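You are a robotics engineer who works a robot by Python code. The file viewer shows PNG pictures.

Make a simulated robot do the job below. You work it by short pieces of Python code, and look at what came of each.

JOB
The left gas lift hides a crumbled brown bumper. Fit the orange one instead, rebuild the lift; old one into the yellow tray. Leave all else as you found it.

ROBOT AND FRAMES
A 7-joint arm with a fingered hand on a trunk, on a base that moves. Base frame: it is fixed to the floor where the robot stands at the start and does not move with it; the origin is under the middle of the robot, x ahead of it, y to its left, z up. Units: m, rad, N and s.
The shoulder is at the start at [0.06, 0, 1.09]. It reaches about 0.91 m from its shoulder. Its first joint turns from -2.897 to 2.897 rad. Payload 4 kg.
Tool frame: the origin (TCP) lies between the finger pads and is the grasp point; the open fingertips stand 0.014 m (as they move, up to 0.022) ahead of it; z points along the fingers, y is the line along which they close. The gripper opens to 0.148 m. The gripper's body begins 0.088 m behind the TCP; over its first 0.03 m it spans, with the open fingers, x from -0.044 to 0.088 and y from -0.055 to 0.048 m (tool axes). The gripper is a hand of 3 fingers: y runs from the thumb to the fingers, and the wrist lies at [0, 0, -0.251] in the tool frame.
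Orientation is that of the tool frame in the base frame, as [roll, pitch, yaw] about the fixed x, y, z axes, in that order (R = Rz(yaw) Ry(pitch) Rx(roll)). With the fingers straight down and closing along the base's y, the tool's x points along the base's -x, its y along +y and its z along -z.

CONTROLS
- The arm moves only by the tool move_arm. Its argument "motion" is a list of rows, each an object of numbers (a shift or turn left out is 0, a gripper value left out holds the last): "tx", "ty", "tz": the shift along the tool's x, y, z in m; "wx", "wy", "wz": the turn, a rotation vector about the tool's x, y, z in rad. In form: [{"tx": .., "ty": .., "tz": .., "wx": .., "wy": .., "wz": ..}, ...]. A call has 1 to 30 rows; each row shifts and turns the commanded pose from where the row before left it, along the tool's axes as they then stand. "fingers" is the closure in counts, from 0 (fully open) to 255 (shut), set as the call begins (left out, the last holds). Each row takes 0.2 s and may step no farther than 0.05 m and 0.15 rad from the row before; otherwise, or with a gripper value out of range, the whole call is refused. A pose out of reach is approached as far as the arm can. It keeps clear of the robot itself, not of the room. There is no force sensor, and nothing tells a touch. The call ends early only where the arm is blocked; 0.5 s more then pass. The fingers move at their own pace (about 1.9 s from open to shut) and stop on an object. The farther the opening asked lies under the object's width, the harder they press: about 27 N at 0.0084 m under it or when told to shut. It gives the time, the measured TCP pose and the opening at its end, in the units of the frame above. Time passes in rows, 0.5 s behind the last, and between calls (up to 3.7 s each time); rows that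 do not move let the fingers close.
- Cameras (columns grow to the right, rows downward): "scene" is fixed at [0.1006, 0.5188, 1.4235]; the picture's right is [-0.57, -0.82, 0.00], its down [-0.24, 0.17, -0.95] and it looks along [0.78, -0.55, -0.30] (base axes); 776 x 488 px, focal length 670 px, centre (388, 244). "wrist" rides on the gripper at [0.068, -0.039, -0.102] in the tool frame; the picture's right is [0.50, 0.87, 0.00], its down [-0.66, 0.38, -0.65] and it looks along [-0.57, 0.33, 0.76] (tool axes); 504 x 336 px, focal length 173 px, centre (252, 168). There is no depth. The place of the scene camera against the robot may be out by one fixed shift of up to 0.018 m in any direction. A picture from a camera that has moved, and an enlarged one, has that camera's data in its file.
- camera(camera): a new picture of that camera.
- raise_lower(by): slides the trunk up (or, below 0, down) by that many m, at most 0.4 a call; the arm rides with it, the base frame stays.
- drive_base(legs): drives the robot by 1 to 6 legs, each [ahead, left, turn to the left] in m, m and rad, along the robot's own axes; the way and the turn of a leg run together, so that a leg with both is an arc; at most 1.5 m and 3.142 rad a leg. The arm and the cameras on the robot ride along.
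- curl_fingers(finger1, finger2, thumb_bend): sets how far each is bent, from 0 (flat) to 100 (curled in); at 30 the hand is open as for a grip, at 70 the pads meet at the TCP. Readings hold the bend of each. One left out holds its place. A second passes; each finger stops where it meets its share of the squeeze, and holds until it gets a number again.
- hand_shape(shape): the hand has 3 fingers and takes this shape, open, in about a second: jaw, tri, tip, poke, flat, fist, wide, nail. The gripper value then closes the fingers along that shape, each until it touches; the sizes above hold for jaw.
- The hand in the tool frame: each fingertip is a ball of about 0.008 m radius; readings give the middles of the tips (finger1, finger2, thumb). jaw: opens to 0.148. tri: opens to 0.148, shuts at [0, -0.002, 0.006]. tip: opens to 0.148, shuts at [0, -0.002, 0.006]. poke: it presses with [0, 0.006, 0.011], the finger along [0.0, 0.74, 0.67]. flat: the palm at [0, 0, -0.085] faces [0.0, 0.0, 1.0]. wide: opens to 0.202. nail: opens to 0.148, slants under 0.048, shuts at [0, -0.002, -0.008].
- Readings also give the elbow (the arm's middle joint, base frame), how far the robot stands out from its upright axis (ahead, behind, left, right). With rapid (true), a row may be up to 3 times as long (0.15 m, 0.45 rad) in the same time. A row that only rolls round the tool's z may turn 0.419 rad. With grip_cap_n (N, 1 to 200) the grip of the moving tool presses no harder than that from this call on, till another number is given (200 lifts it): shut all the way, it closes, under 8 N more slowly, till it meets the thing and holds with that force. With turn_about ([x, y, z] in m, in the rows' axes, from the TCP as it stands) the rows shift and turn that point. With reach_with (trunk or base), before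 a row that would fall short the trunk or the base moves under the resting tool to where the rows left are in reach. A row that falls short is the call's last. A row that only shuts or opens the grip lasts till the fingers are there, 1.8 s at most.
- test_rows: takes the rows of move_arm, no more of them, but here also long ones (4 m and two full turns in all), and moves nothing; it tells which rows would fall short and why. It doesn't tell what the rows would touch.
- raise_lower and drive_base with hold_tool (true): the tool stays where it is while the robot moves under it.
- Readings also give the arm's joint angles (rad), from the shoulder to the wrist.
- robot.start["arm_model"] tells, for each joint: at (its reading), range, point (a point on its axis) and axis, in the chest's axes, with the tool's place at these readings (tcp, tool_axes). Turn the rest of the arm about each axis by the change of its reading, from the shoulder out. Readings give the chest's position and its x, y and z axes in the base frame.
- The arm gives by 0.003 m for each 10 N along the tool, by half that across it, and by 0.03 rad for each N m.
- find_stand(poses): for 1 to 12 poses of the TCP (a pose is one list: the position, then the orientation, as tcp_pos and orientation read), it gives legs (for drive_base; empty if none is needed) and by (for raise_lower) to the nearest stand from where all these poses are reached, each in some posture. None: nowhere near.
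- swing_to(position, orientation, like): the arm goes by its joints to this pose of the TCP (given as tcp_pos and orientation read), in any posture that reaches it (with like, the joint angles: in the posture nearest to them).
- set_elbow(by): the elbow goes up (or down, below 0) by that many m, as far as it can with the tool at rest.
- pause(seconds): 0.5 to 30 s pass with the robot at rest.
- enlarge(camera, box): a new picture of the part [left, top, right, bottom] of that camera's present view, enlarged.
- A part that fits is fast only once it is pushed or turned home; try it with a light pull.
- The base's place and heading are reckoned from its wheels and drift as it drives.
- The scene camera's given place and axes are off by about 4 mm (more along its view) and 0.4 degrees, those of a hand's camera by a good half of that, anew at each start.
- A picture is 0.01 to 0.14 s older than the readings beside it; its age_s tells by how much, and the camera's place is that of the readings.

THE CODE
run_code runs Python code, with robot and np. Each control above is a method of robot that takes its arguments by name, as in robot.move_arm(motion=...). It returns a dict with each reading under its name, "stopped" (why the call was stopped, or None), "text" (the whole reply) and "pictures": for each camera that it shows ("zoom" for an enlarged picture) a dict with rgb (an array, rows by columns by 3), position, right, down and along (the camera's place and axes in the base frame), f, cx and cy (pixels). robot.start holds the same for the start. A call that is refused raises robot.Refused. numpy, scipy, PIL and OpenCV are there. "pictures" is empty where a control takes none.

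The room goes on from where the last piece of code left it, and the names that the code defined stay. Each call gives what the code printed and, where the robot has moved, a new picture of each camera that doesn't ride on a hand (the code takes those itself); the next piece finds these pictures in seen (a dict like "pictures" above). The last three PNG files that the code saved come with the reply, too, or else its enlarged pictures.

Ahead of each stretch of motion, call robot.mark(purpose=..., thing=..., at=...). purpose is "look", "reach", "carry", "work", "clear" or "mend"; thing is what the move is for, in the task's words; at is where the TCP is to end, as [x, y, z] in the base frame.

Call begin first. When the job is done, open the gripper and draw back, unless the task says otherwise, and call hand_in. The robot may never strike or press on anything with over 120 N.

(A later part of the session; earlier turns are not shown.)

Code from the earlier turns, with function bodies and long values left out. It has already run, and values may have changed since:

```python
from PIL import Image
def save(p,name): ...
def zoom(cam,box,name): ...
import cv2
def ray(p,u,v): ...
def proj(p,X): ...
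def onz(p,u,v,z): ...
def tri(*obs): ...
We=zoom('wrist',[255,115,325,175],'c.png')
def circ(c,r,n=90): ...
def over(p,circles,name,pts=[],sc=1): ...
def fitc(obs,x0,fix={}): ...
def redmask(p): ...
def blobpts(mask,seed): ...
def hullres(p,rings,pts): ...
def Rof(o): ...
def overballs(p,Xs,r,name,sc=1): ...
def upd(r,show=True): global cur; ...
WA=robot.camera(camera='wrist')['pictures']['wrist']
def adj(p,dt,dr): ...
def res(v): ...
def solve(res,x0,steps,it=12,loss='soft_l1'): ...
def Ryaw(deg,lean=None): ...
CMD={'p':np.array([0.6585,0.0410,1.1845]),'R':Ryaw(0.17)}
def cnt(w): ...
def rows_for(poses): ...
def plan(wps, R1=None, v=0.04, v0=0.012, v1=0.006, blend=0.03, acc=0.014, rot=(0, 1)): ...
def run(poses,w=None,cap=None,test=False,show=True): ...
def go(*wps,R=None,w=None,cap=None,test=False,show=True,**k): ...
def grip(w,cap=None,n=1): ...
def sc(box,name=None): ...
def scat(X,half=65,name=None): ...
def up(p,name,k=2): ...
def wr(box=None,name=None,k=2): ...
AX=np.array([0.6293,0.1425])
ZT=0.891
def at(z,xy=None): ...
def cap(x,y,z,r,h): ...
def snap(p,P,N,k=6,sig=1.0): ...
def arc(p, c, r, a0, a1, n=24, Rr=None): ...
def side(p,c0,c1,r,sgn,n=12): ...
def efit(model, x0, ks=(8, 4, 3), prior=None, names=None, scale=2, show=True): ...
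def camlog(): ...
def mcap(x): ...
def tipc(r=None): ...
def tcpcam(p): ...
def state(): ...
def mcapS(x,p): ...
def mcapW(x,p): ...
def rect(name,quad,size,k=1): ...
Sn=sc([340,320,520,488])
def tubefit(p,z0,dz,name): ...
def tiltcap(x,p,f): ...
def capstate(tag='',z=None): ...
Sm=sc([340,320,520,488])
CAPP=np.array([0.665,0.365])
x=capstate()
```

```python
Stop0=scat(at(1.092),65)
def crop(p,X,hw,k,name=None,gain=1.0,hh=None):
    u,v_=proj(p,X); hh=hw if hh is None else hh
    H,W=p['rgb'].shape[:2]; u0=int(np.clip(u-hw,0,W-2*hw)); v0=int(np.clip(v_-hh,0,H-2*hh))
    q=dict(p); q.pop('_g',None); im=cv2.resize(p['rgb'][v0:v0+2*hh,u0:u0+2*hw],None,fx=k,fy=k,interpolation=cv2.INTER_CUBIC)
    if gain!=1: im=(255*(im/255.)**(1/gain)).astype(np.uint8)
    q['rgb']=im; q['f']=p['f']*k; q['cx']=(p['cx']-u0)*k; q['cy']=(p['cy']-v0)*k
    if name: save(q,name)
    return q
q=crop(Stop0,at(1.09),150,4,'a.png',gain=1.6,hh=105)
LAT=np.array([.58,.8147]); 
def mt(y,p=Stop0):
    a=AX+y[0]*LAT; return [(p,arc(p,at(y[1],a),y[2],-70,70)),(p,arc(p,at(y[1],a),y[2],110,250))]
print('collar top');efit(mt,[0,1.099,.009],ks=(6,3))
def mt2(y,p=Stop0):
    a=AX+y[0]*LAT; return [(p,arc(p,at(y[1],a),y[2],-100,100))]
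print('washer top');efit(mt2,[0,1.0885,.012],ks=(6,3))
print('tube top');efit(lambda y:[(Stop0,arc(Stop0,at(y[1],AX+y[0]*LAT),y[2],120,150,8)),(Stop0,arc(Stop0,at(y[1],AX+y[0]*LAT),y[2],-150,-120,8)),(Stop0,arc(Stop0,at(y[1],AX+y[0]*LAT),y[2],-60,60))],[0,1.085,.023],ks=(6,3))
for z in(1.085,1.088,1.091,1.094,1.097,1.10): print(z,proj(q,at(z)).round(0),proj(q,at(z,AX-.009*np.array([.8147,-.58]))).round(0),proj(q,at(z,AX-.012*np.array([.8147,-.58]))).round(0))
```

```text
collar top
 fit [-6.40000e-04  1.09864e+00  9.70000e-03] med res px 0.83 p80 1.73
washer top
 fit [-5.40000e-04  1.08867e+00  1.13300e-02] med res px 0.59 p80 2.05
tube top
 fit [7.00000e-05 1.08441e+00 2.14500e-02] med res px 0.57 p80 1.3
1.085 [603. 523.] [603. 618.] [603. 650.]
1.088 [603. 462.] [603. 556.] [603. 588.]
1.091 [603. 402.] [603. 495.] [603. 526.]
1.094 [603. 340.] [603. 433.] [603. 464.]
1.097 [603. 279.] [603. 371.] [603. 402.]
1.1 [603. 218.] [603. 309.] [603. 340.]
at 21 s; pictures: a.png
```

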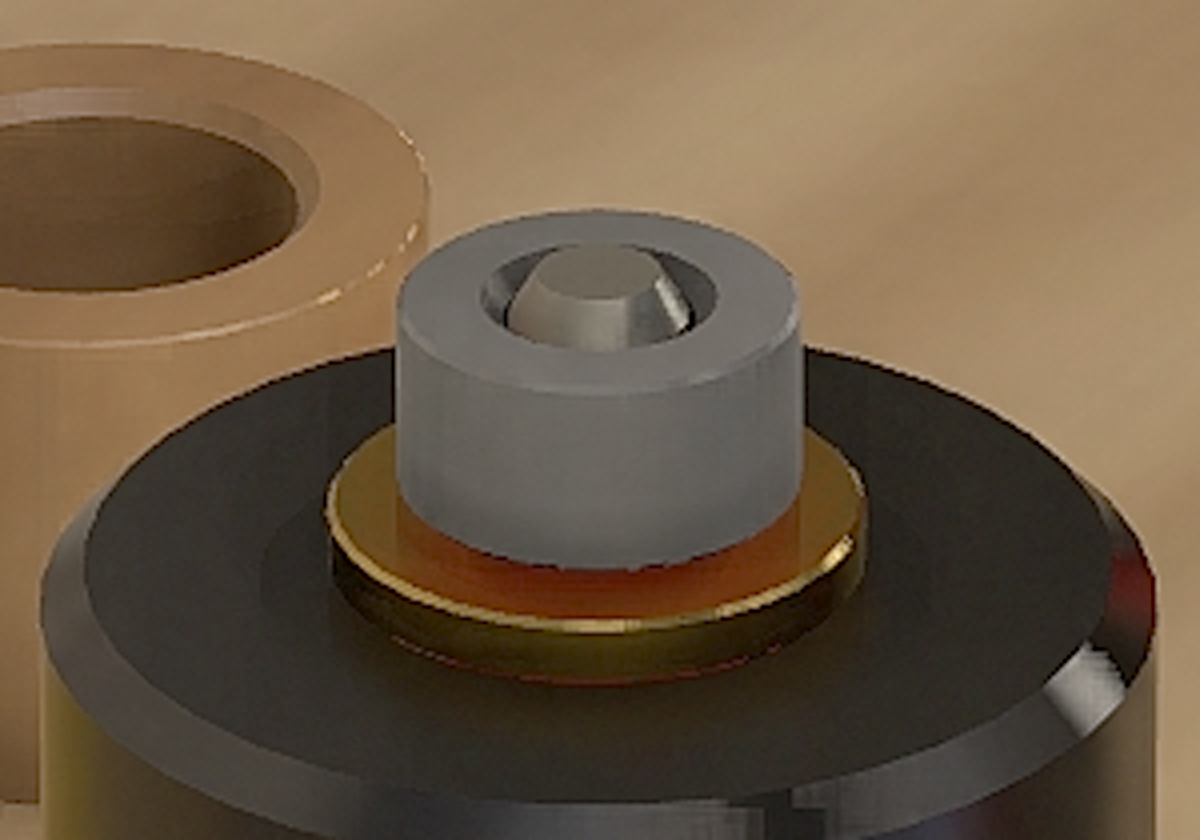

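```python
CAPPARK=x[:3].copy(); CAPCMD=CMD['p'].copy()
robot.mark(purpose='clear',thing='red cap',at=list(at(0.96,CAPP)))
grip(0.068,cap=25)
Wq=wr([190,105,314,200]); xx=efit(lambda x:tiltcap(x,Wq,0),np.r_[CAPPARK,0,0],ks=(10,5,3)); state(); CAPPARK=xx[:3].copy()
go(at(0.96,CAPP),v0=0.008,v1=0.02)
upd(robot.hand_shape(shape='nail'),False)
AXC=np.array([0.6292,0.1388])   # command that puts the hand on the lift's axis
robot.mark(purpose='reach',thing='grey collar',at=list(at(1.118,AXC)))
go(at(1.15,CAPP+[-.01,-.06]),at(1.15,AXC),at(1.118,AXC),w=0.034,blend=[.08,.025],v0=0.02)
state(); Sa=scat(at(1.11),65,'a.png'); Wb=wr([200,105,304,190],'b.png')
```

```text
stop None t 22.2 tcp [0.6659 0.3656 0.9085] ori [ 3.141 -0.006 -2.356] w 0.0687 
 tips [[0.0358, 0.0206, 0.0055], [-0.037, 0.0212, 0.0065], [0.0004, -0.0411, 0.0055]] bend [52.0, 52.0, 51.0] q [-0.332, 0.843, 0.656, 1.431, -0.55, 1.058, -1.255] base [0.2071, 0.0008, 0.004] chest z 1.0892
 meas-cmd mm [0.9 0.6 0.5] rot mrad [-3.8  4.7  0.2]
 fit [0.66782 0.36672 0.92233 0.00393 0.00513] med res px 0.26 p80 0.73
 tcp(cam) [0.6658 0.3658 0.9093] -cmd [0.8 0.8 1.3] rot [-4.3  4.3  0.6] | tip centre tool [-0.8  0.6  5.8] r 41.7 world [0.666  0.3667 0.9035]
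stop None t 24.0 tcp [0.6664 0.3657 0.9584] ori [ 3.141  0.    -2.356] w 0.0674 
 tips [[0.0358, 0.0214, 0.006], [-0.0367, 0.0201, 0.0058], [0.0002, -0.0412, 0.0065]] bend [52.0, 52.0, 52.0] q [-0.319, 0.775, 0.688, 1.386, -0.506, 1.159, -1.285] base [0.2071, 0.0008, 0.004] chest z 1.0892
 meas-cmd mm [ 1.4  0.7 -1.6] rot mrad [0.4 0.4 0.2]
stop None t 28.0 tcp [0.6316 0.1386 1.1184] ori [ 3.141  0.    -2.356] w 0.0341 
 tips [[0.0224, 0.0123, -0.0085], [-0.0215, 0.0132, -0.0084], [0.0008, -0.0251, -0.0078]] bend [66.0, 66.0, 54.0] q [0.312, 0.126, 0.74, 1.751, -0.087, 1.299, -1.906] base [0.2071, 0.0008, 0.004] chest z 1.0892
 meas-cmd mm [ 2.4 -0.2  0.4] rot mrad [0.4 0.4 0.2]
 tcp(cam) [0.6306 0.1402 1.1172] -cmd [ 1.4  1.4 -0.8] rot [-2.3  3.1 -0.8] | tip centre tool [ 0.2  0.2 -8.2] r 25.3 world [0.6304 0.1402 1.1254]
at 28 s; pictures: scene, a.png, b.png
```

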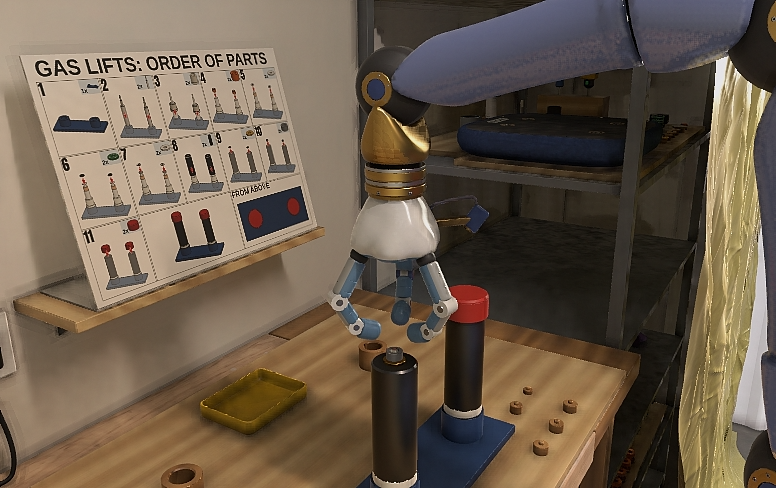

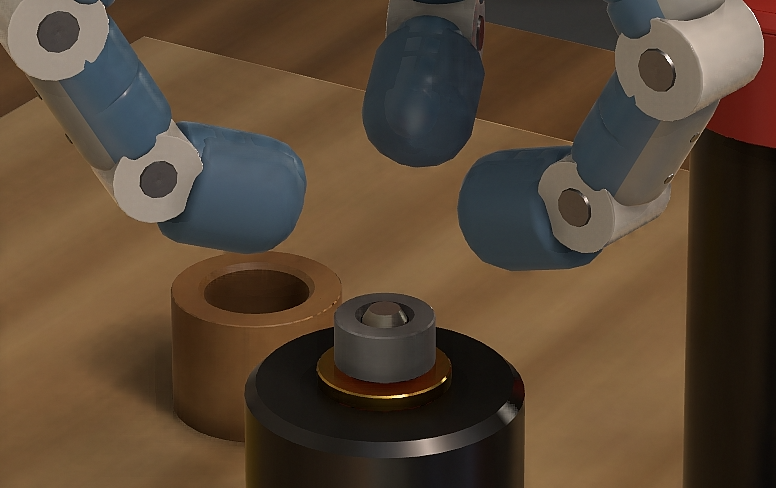

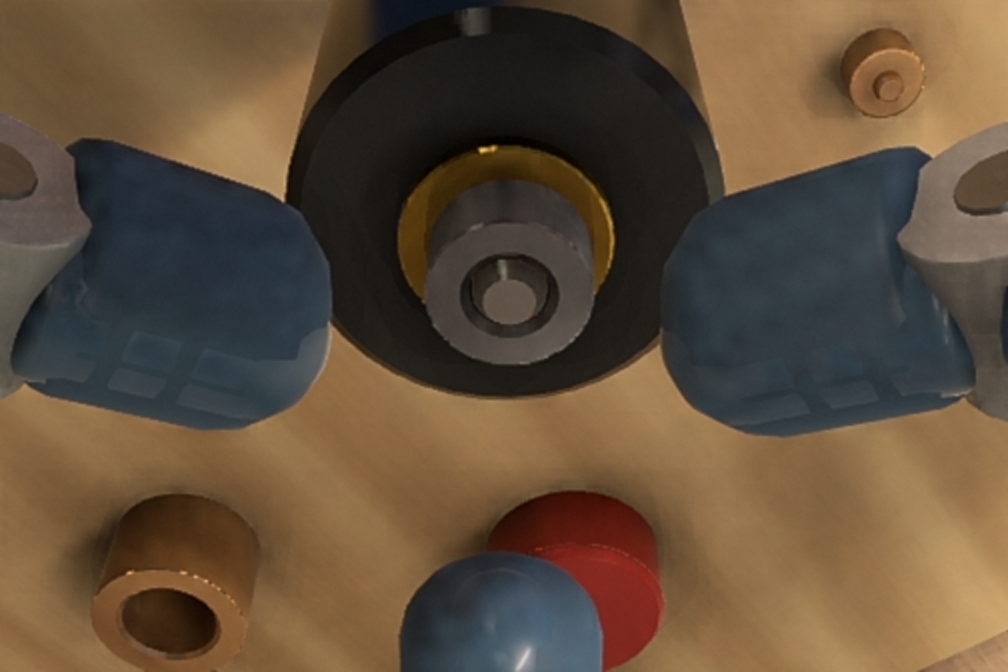

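```python
def sph(p,C,R,a0,a1,n=14):
    C=np.array(C,float); d=C-p['position']; D=np.linalg.norm(d); d=d/D
    e1=np.array(p['right'])-d*(d@p['right']); e1/=np.linalg.norm(e1); e2=np.cross(d,e1)   # e2 ~ down
    t=np.radians(np.linspace(a0,a1,n)); k=np.sqrt(1-(R/D)**2)
    f=lambda t:proj(p,C-d*R*R/D+R*k*(np.cos(t)[:,None]*e1+np.sin(t)[:,None]*e2))
    P=f(t); T=f(t+.01)-P; T/=np.linalg.norm(T,axis=1)[:,None]; return P,np.c_[T[:,1],-T[:,0]]
pw=wr(); t,R=tcpcam(pw)
def fing(x):
    rho,zc,Rr=x[:3]; off=np.r_[x[3:5],0]; U=[np.array([np.cos(a),np.sin(a),0]) for a in np.radians([30,150,-90])]
    C=[t+R@(u*rho+[0,0,zc]+off) for u in U]; dS=np.r_[x[5]*LAT,0]
    return [(Wb,sph(Wb,C[0],Rr,100,230)),(Wb,sph(Wb,C[2],Rr,-50,80)),(Wb,sph(Wb,C[1],Rr,190,350)),
            (Sa,sph(Sa,C[1]+dS,Rr,-70,90)),(Sa,sph(Sa,C[0]+dS,Rr,100,250)),(Sa,sph(Sa,C[2]+dS,Rr,10,170))]
xf=efit(fing,[.027,-.004,.0102,0,0,0],ks=(16,10,5),names=['a.png','b.png'])
def collar(x):
    c=x[:3]; dS=np.r_[x[3]*LAT,0]
    return [(Wb,arc(Wb,c,.009,-180,180,40)),(Wb,arc(Wb,c-[0,0,.0095],.012,-100,100)),(Wb,arc(Wb,c-[0,0,.0125],.023,-60,60)),(Sa,arc(Sa,c+dS,.009,110,250)),(Sa,arc(Sa,c+dS-[0,0,.0087],.009,-60,60))]
xc=efit(collar,[.6305,.1392,1.096,.002],ks=(10,5,3),names=['c.png']); print('collar in tool',(R.T@(xc[:3]-t)*1000).round(1))
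```

```text
fit [ 2.807e-02 -6.000e-03  1.081e-02  4.300e-04 -4.700e-04  7.000e-05] med res px 1.21 p80 2.31
 fit [6.30180e-01 1.41290e-01 1.09532e+00 6.60000e-04] med res px 0.45 p80 1.52
collar in tool [-0.6  1.1 21.9]
at 28 s; pictures: a.png, b.png, c.png
```

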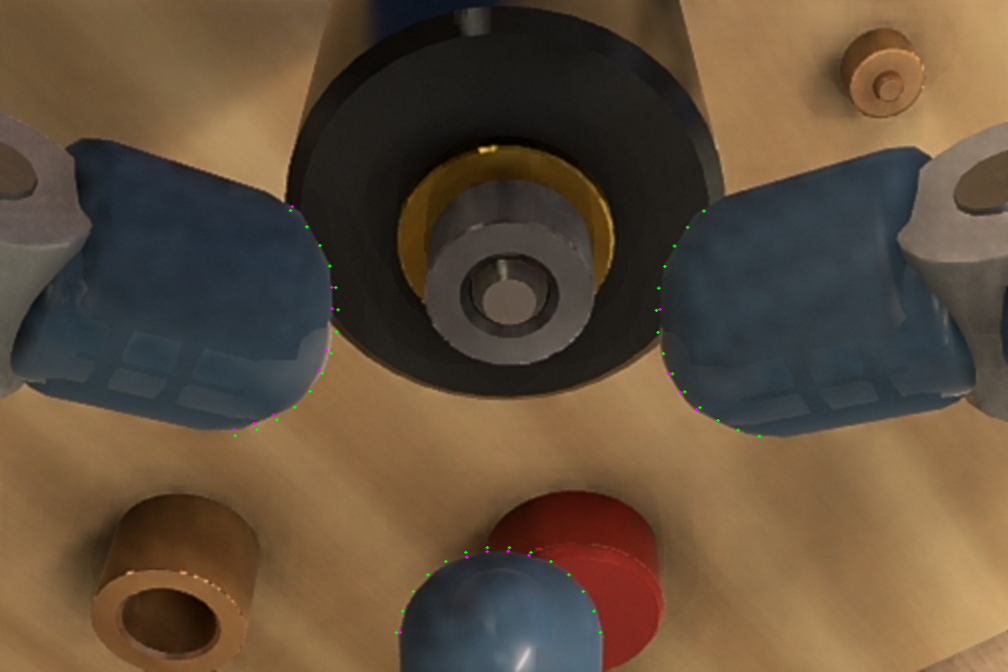

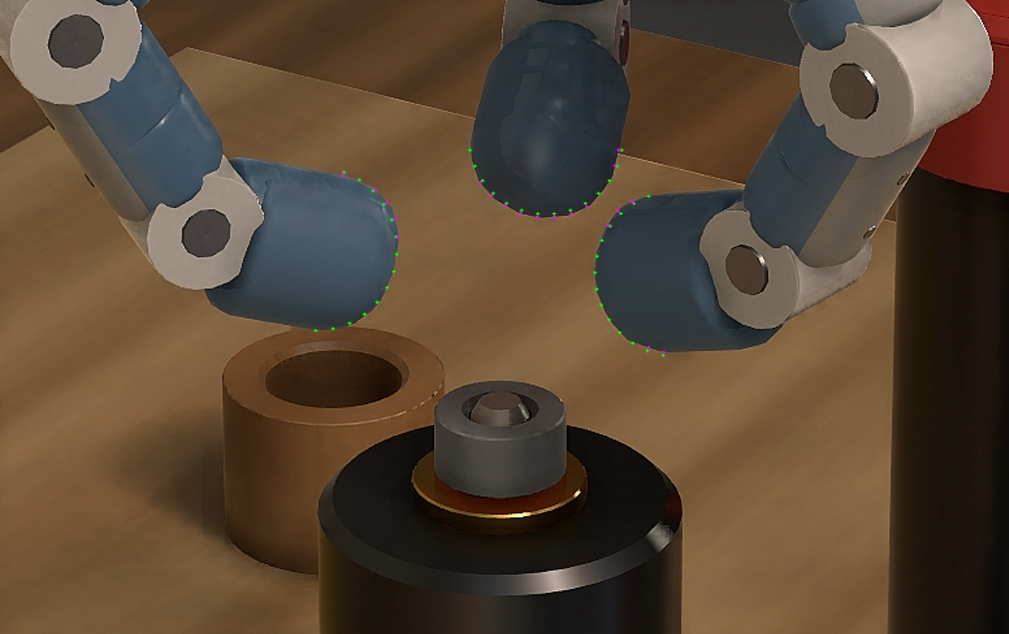

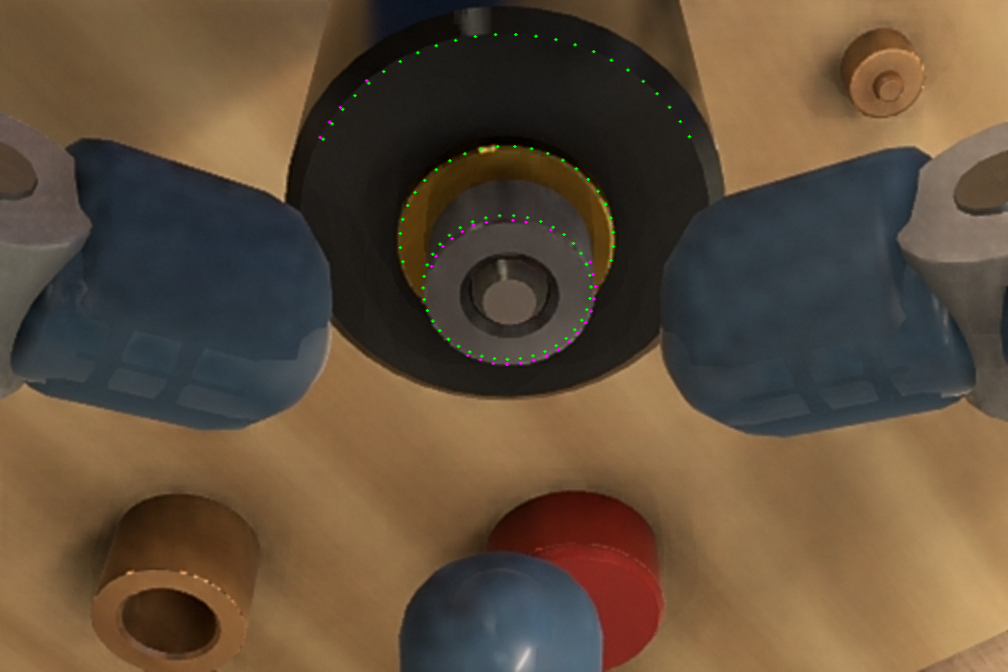

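```python
AXC=np.array([0.6290,0.1402])
robot.mark(purpose='reach',thing='grey collar',at=list(at(1.0892,AXC)))
go(at(1.0892,AXC),w=0.030,v0=0.008,v1=0.003)
state(); Sa=scat(at(1.10),65,'a.png'); Wb=wr([200,125,304,210],'b.png')
```

```text
stop None t 28.9 tcp [0.6304 0.1417 1.0885] ori [ 3.141  0.    -2.356] w 0.0287 
 tips [[0.019, 0.0109, -0.008], [-0.0191, 0.0116, -0.008], [0.0003, -0.0221, -0.0083]] bend [68.0, 68.0, 56.0] q [0.298, 0.148, 0.738, 1.822, -0.106, 1.211, -1.881] base [0.2071, 0.0008, 0.004] chest z 1.0892
 meas-cmd mm [ 1.4  1.5 -0.7] rot mrad [0.4 0.4 0.2]
 tcp(cam) [0.6302 0.1406 1.0882] -cmd [ 1.2  0.4 -1. ] rot [-1.2  2.5 -1.1] | tip centre tool [-0.3  0.  -8.1] r 22.1 world [0.6304 0.1408 1.0963]
at 29 s; pictures: scene, a.png, b.png
```

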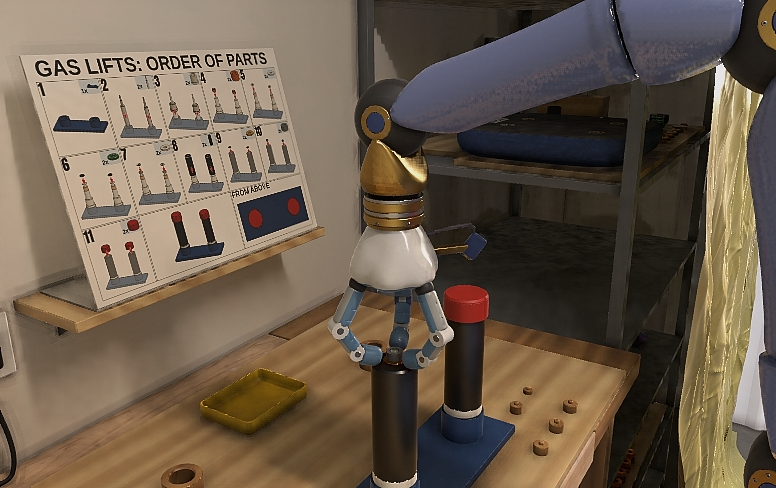

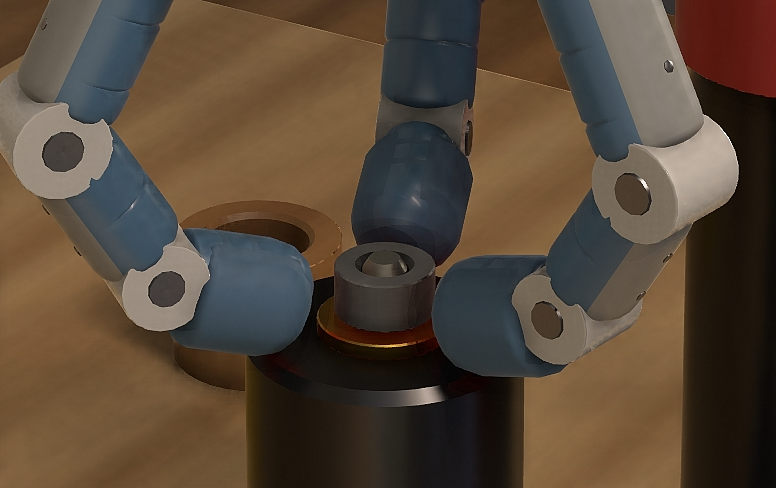

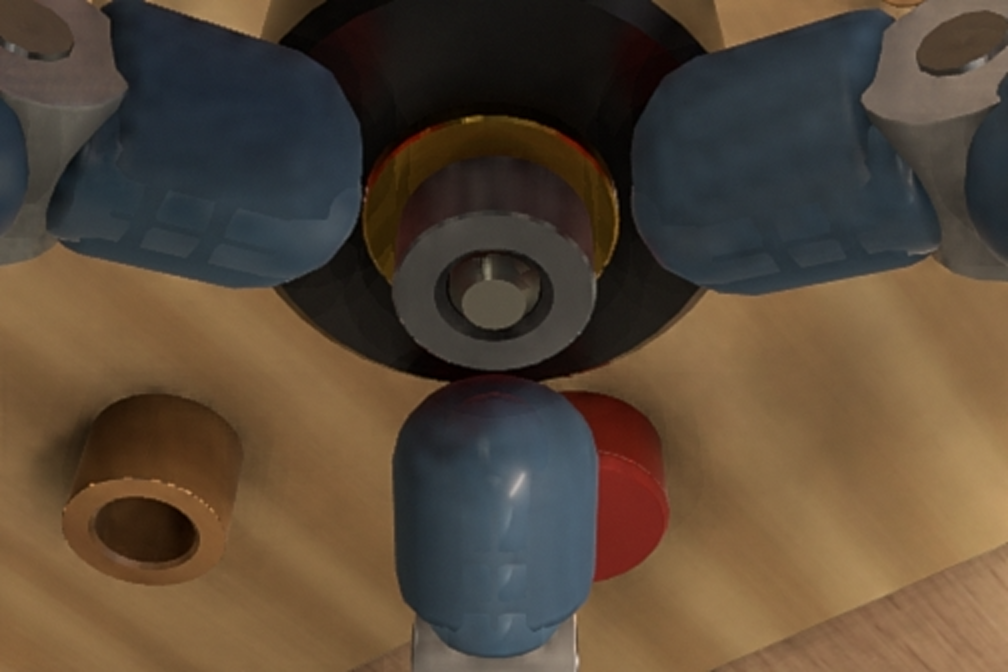

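```python
grip(0,cap=7)
state(); Sa=scat(at(1.10),65,'a.png'); Wb=wr([200,125,304,210],'b.png')
```

```text
stop None t 30.3 tcp [0.6303 0.1417 1.0882] ori [ 3.141  0.    -2.356] w 0.0148 
 tips [[0.0117, 0.0081, -0.0089], [-0.0126, 0.0078, -0.0096], [0.0, -0.0155, -0.0096]] bend [72.0, 72.0, 59.0] q [0.298, 0.148, 0.738, 1.822, -0.106, 1.211, -1.881] base [0.2071, 0.0008, 0.004] chest z 1.0891
 meas-cmd mm [ 1.3  1.5 -1. ] rot mrad [0.4 0.4 0.2]
 tcp(cam) [0.6302 0.1406 1.0879] -cmd [ 1.2  0.4 -1.3] rot [-1.   2.3 -0.8] | tip centre tool [-0.3 -0.6 -9.4] r 14.9 world [0.6309 0.1405 1.0973]
at 30 s; pictures: scene, a.png, b.png
```

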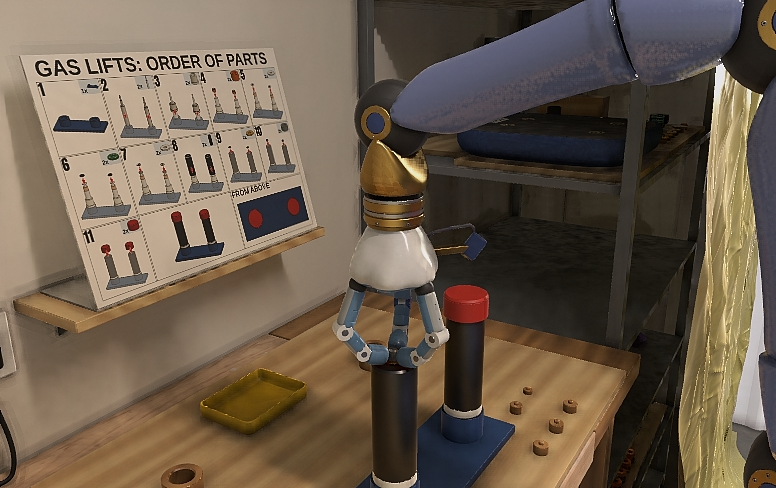

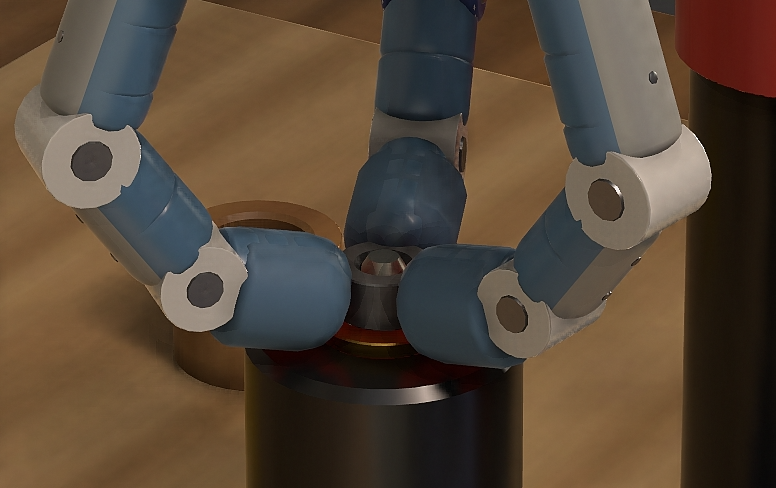

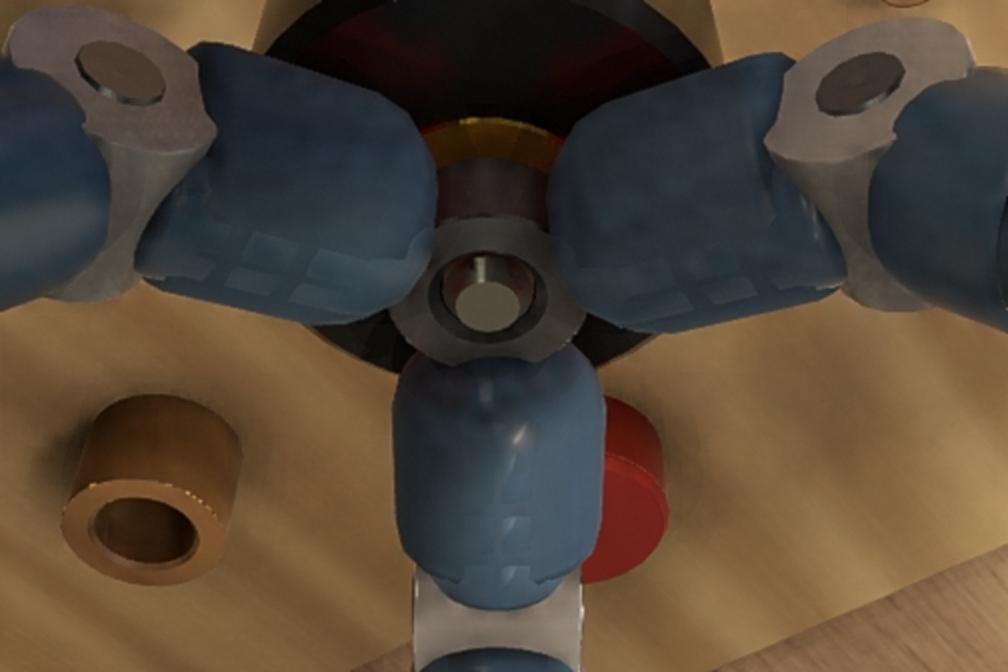

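```python
robot.mark(purpose='work',thing='grey collar',at=list(at(1.096,AXC)))
go(at(1.096,AXC),v=0.0025,v0=0.0025,v1=0.0025)
state(); Sa=scat(at(1.10),65); crop(Sa,at(1.095),150,4,'a.png',gain=1.5,hh=105); Wb=wr([200,125,304,210],'b.png'); Sb=sc([355,430,445,488],'c.png')
```

```text
stop None t 31.4 tcp [0.6299 0.1414 1.095 ] ori [ 3.141  0.    -2.356] w 0.0136 
 tips [[0.0113, 0.007, -0.0089], [-0.0122, 0.0072, -0.0093], [0.0, -0.0155, -0.0096]] bend [72.0, 72.0, 59.0] q [0.3, 0.14, 0.737, 1.808, -0.099, 1.232, -1.888] base [0.2071, 0.0008, 0.004] chest z 1.0891
 meas-cmd mm [ 0.9  1.2 -1. ] rot mrad [0.4 0.4 0.2]
 tcp(cam) [0.6296 0.1408 1.0946] -cmd [ 0.6  0.6 -1.4] rot [-1.6  2.3  1.5] | tip centre tool [-0.5 -1.2 -9.3] r 14.4 world [0.6309 0.1403 1.1039]
at 31 s; pictures: scene, a.png, b.png, c.png
```

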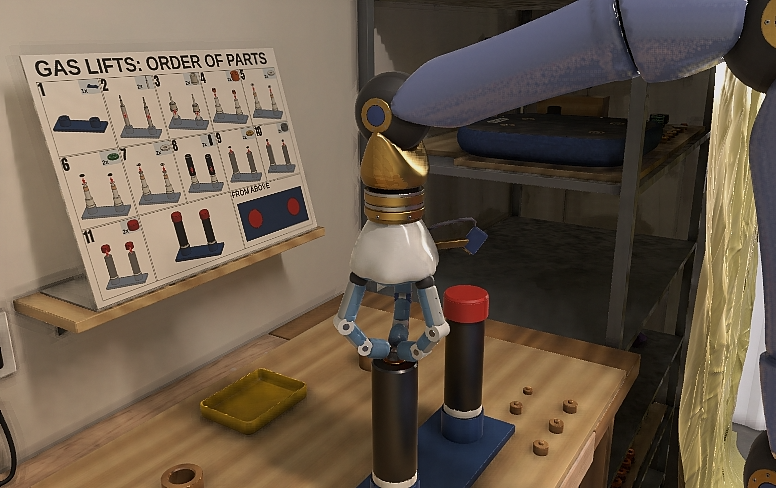

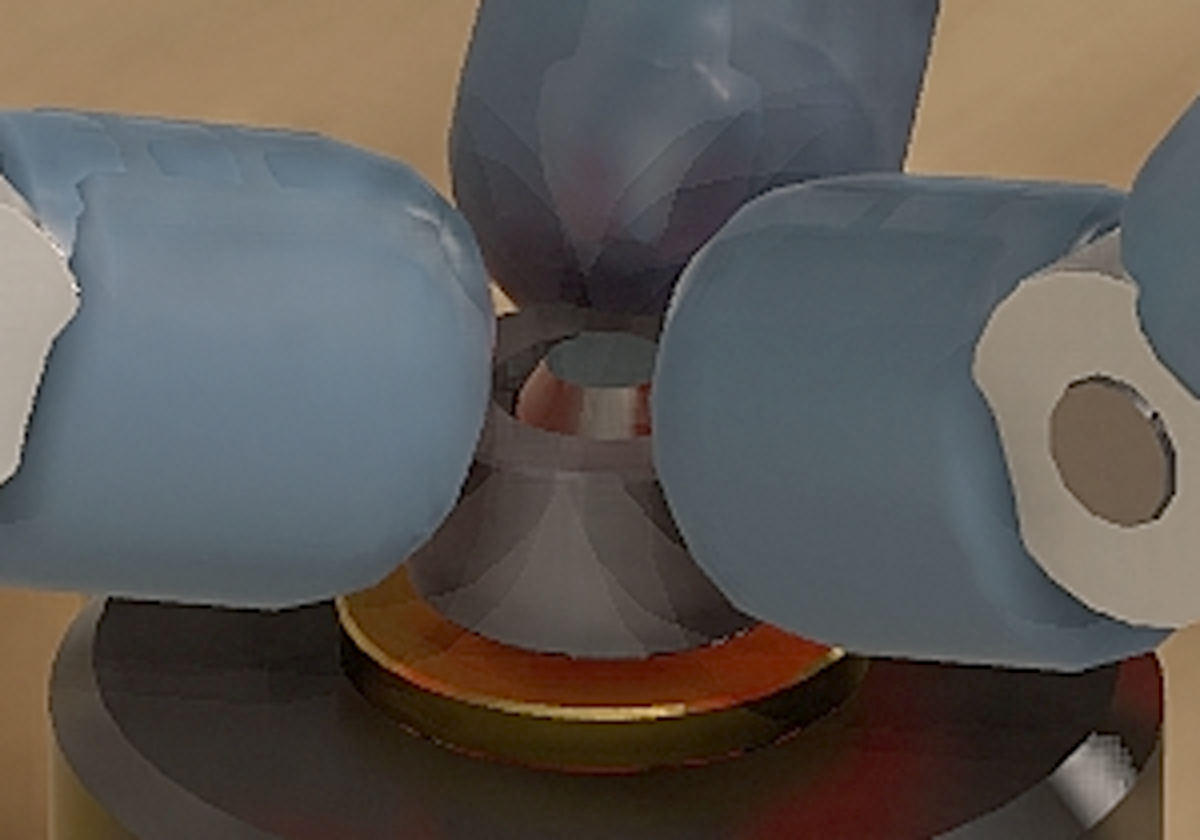

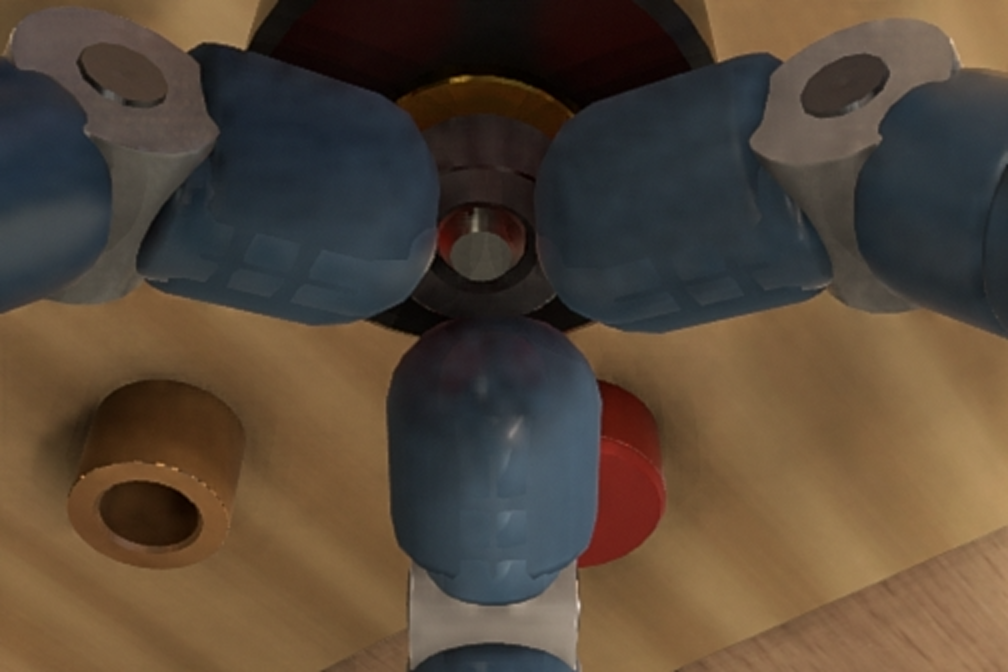

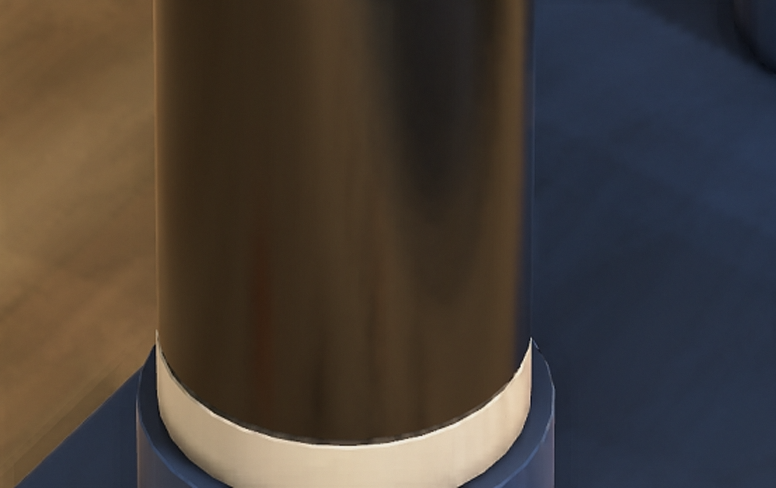

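```python
robot.mark(purpose='mend',thing='grey collar',at=list(at(1.109,AXC)))
go(at(1.109,AXC),w=0.045,cap=25,v0=0.005,v1=0.006)
upd(robot.hand_shape(shape='jaw'),False)
robot.mark(purpose='reach',thing='black tube',at=list(at(1.071,AXC)))
go(at(1.071,AXC),w=0.068,v0=0.006,v1=0.004,v=0.008)
state(); Sa=scat(at(1.08),65,'a.png'); Wb=wr([190,125,314,225],'b.png')
```

```text
stop None t 32.3 tcp [0.6293 0.1397 1.1074] ori [ 3.141  0.    -2.356] w 0.0449 
 tips [[0.0239, 0.0137, -0.0073], [-0.0231, 0.0137, -0.0071], [-0.0004, -0.0304, -0.0074]] bend [64.0, 64.0, 51.0] q [0.304, 0.127, 0.737, 1.778, -0.091, 1.269, -1.899] base [0.2071, 0.0008, 0.004] chest z 1.0892
 meas-cmd mm [ 0.3 -0.5 -1.6] rot mrad [0.4 0.4 0.2]
stop None t 34.7 tcp [0.6314 0.1398 1.0699] ori [ 3.141  0.    -2.356] w 0.0832 
 tips [[0.0389, 0.0223, 0.0057], [-0.0379, 0.0227, 0.0062], [-0.0001, -0.0523, 0.0073]] bend [50.0, 50.0, 44.0] q [0.29, 0.166, 0.728, 1.859, -0.12, 1.161, -1.874] base [0.2071, 0.0008, 0.004] chest z 1.0892
 meas-cmd mm [ 2.4 -0.4 -1.1] rot mrad [0.4 0.4 0.2]
 tcp(cam) [0.6319 0.1398 1.0714] -cmd [ 2.9 -0.4  0.4] rot [ 0.1 -0.2  0. ] | tip centre tool [ 0.4 -5.   6.4] r 47.3 world [0.6352 0.136  1.065 ]
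at 35 s; pictures: scene, a.png, b.png
```

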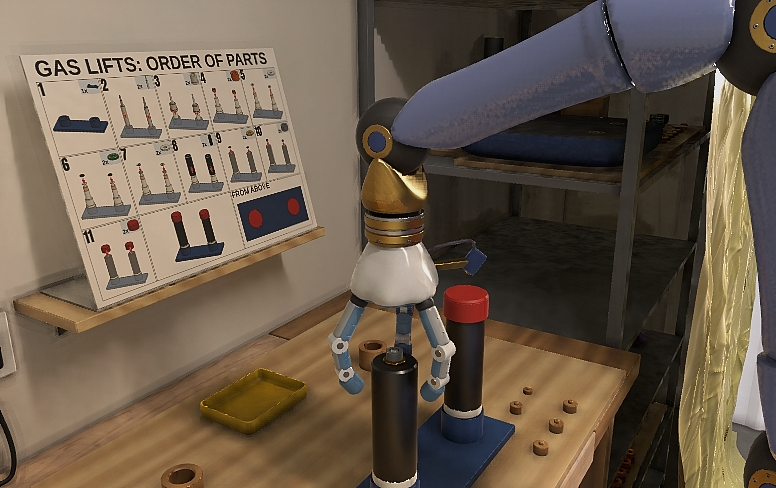

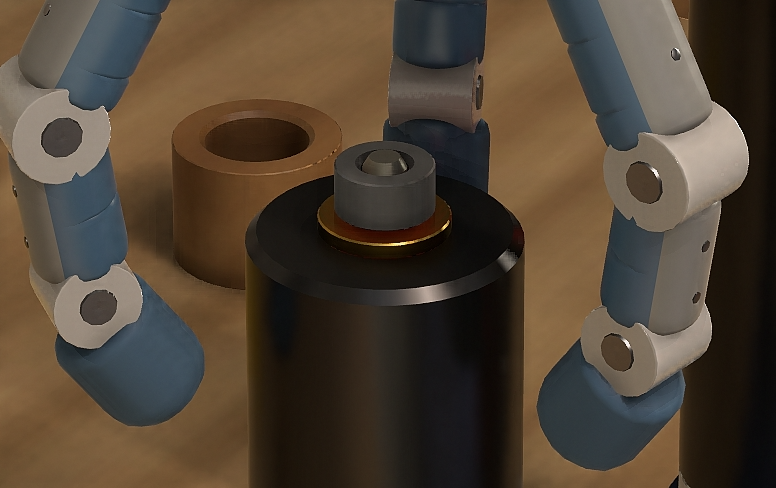

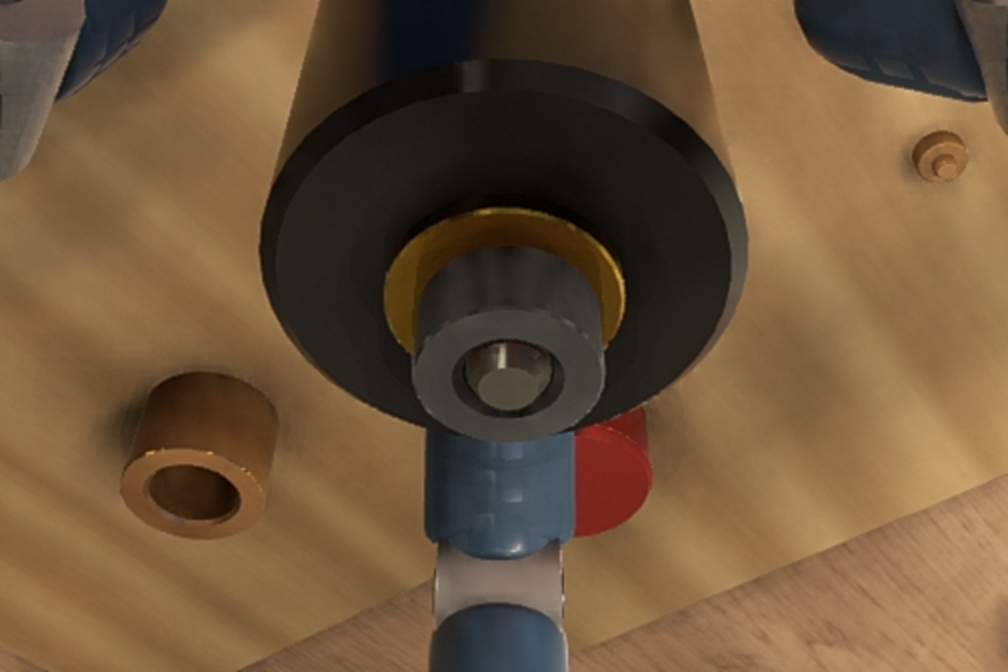

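```python
go([0.6276,0.1408,1.071],w=0.058)
grip(0,cap=22)
def tubetop(g,names=None,ks=(10,5,3)):
    pw=wr(); t,R=tcpcam(pw); u,v_=proj(pw,g); Wb=wr([u-54,v_-40,u+54,v_+32])
    def m(x): 
        c=x[:3]; return [(Wb,arc(Wb,c-[0,0,.002],.025,-75,75)),(Wb,arc(Wb,c-[0,0,.002],.025,80,110,8)),(Wb,arc(Wb,c-[0,0,.002],.025,-80,-110,8)),(Wb,arc(Wb,c,.023,130,150,6)),(Wb,arc(Wb,c,.023,-130,-150,6))]
    x=efit(m,g,ks=ks,names=names); print('  tube top in tool',(R.T@(x-t)*1000).round(1)); return x,Wb
state(); xt,Wb=tubetop(np.array([.6302,.141,1.0835]),['b.png']); Sa=scat(at(1.08),65,'a.png'); Sn=sc([340,320,520,488])
```

```text
stop None t 35.6 tcp [0.6305 0.141  1.0702] ori [ 3.141  0.    -2.356] w 0.056 
 tips [[0.0306, 0.0175, 0.0057], [-0.0296, 0.0166, 0.0055], [-0.0007, -0.0363, 0.0068]] bend [56.0, 56.0, 54.0] q [0.288, 0.162, 0.73, 1.864, -0.119, 1.159, -1.871] base [0.2071, 0.0008, 0.004] chest z 1.0892
 meas-cmd mm [ 2.9  0.2 -0.8] rot mrad [0.4 0.4 0.2]
stop None t 36.7 tcp [0.6282 0.1414 1.0695] ori [ 3.141  0.    -2.356] w 0.0452 
 tips [[0.0244, 0.0144, 0.005], [-0.0261, 0.0158, 0.0045], [0.0003, -0.0299, 0.0064]] bend [59.0, 58.0, 58.0] q [0.29, 0.161, 0.73, 1.868, -0.117, 1.157, -1.874] base [0.2071, 0.0008, 0.004] chest z 1.0891
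 meas-cmd mm [ 0.6  0.6 -1.5] rot mrad [0.4 0.4 0.2]
 tcp(cam) [0.6288 0.1409 1.0692] -cmd [ 1.2  0.1 -1.8] rot [-1.1  0.3 -0.8] | tip centre tool [-1.3 -0.3  5.3] r 29.6 world [0.6299 0.1416 1.0639]
 fit [0.62998 0.13977 1.08447] med res px 0.24 p80 0.26
  tube top in tool [ -0.   -1.7 -15.3]
at 37 s; pictures: scene, b.png, a.png
```

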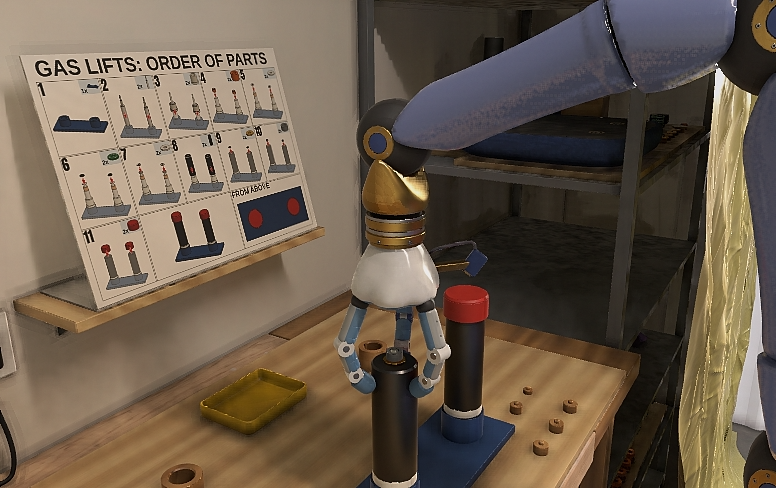

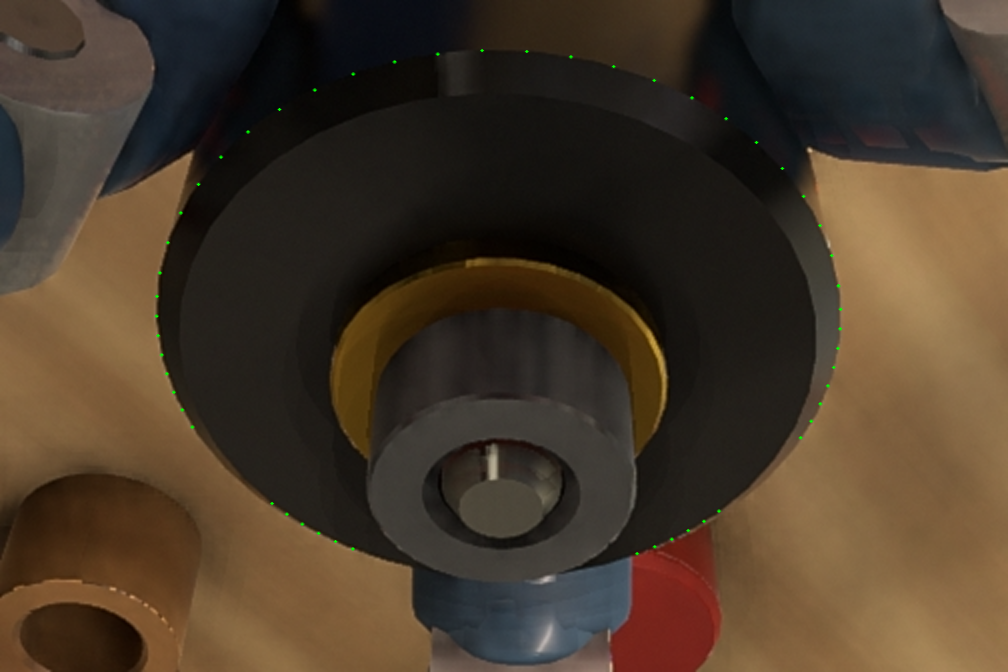

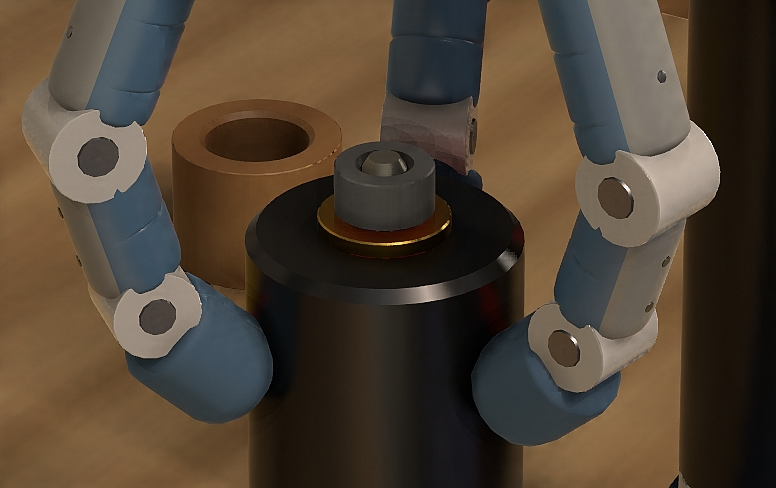

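```python
robot.mark(purpose='work',thing='black tube and grey collar',at=[0.6276,0.1408,1.077])
go([0.6276,0.1408,1.077],v=0.003,v0=0.003,v1=0.003)
state(); xt,Wb=tubetop(xt+[0,0,.006],['b.png']); Sa=scat(at(1.08),65,'a.png'); Sb=sc([355,430,445,488],'c.png')
```

```text
stop None t 37.6 tcp [0.6287 0.1412 1.0749] ori [ 3.141  0.    -2.356] w 0.045 
 tips [[0.0244, 0.0144, 0.005], [-0.0261, 0.0158, 0.0045], [0.0002, -0.0288, 0.0051]] bend [60.0, 58.0, 58.0] q [0.293, 0.15, 0.73, 1.859, -0.108, 1.171, -1.88] base [0.2071, 0.0008, 0.004] chest z 1.089
 meas-cmd mm [ 1.1  0.4 -2.1] rot mrad [0.4 0.4 0.2]
 tcp(cam) [0.6284 0.1413 1.0746] -cmd [ 0.8  0.5 -2.4] rot [-1.1  0.7  1.2] | tip centre tool [-1.3  0.4  4.9] r 29.2 world [0.629  0.1425 1.0697]
 fit [0.62963 0.14048 1.08955] med res px 0.21 p80 0.26
  tube top in tool [ -0.3  -1.5 -15. ]
at 38 s; pictures: scene, b.png, a.png, c.png
```

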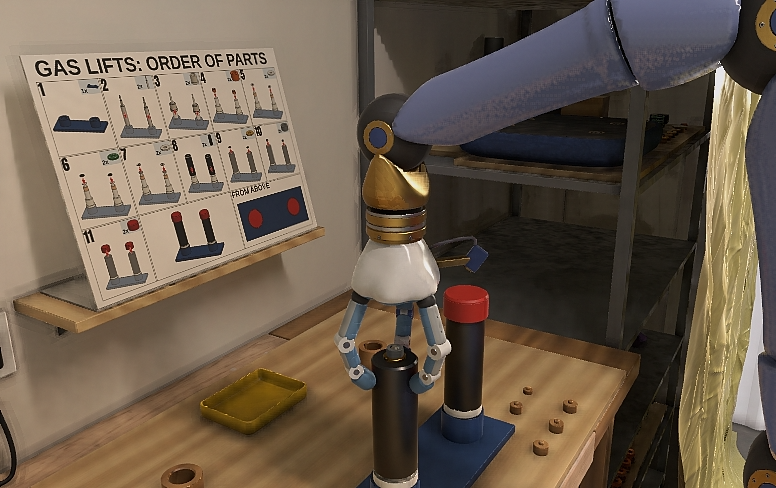

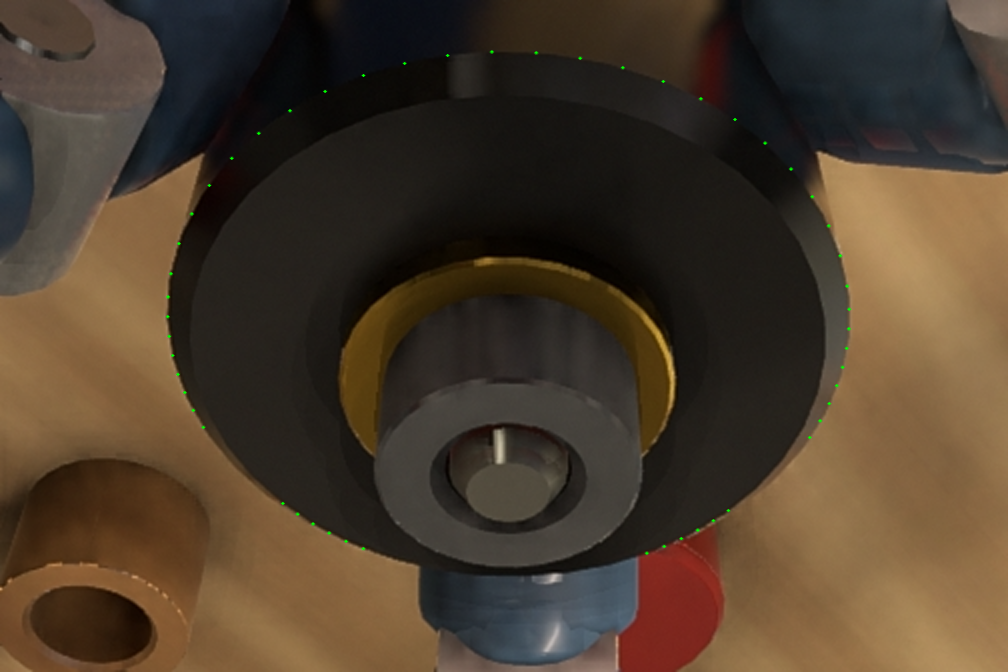

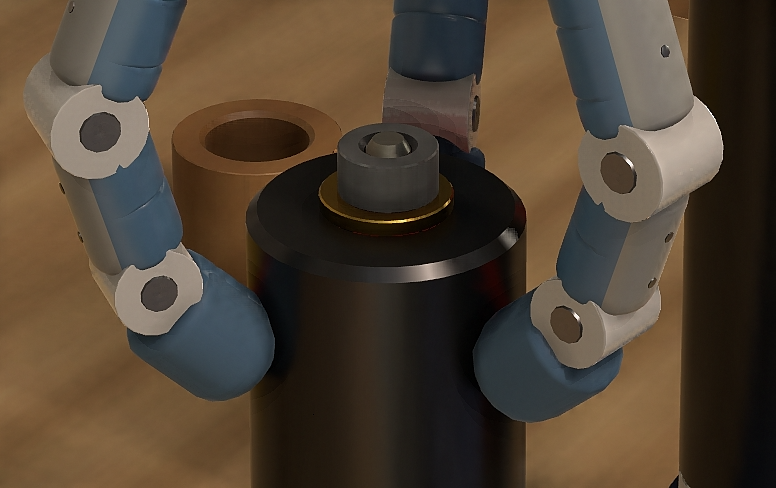

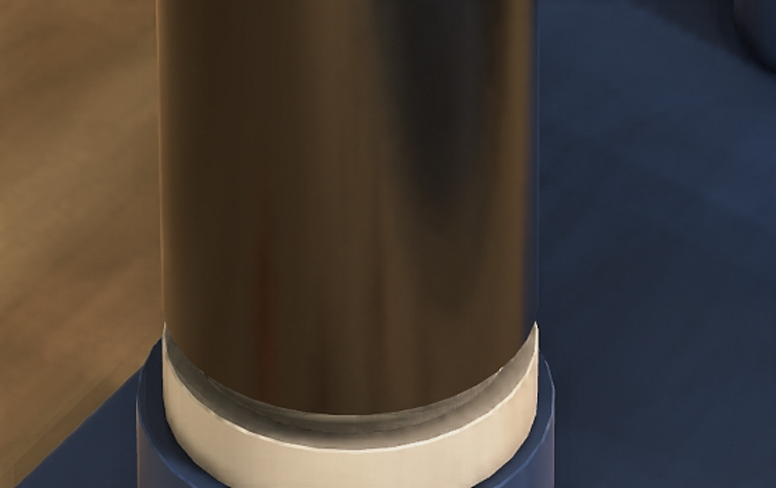

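```python
robot.mark(purpose='work',thing='black tube and grey collar',at=[0.6276,0.1338,1.077])
go([0.6276,0.1338,1.077],v=0.0025,v0=0.0025,v1=0.0025)
state(); xt,Wb=tubetop(xt+[0,-.006,0],['b.png']); Sa=scat(at(1.08),65,'a.png')
Sm=sc([340,320,520,488]); Image.fromarray(np.hstack([Sn['rgb'][:,150:680],Sm['rgb'][:,150:680]])).save('c.png')
```

```text
stop None t 38.6 tcp [0.6292 0.1337 1.0776] ori [ 3.138e+00  3.000e-03 -2.356e+00] w 0.045 
 tips [[0.0244, 0.0144, 0.005], [-0.0261, 0.0158, 0.0045], [0.0002, -0.0288, 0.0051]] bend [60.0, 58.0, 58.0] q [0.311, 0.14, 0.723, 1.864, -0.096, 1.171, -1.909] base [0.2071, 0.0009, 0.004] chest z 1.089
 meas-cmd mm [ 1.6 -0.1  0.6] rot mrad [4.7 0.4 0.2]
 tcp(cam) [0.6282 0.1349 1.0764] -cmd [ 0.6  1.1 -0.6] rot [3.3 0.9 0.4] | tip centre tool [-1.3  0.4  4.9] r 29.2 world [0.6288 0.1361 1.0715]
 fit [0.62927 0.13311 1.09185] med res px 0.95 p80 1.26
  tube top in tool [  0.5  -2.  -15.5]
at 39 s; pictures: scene, b.png, a.png, c.png
```

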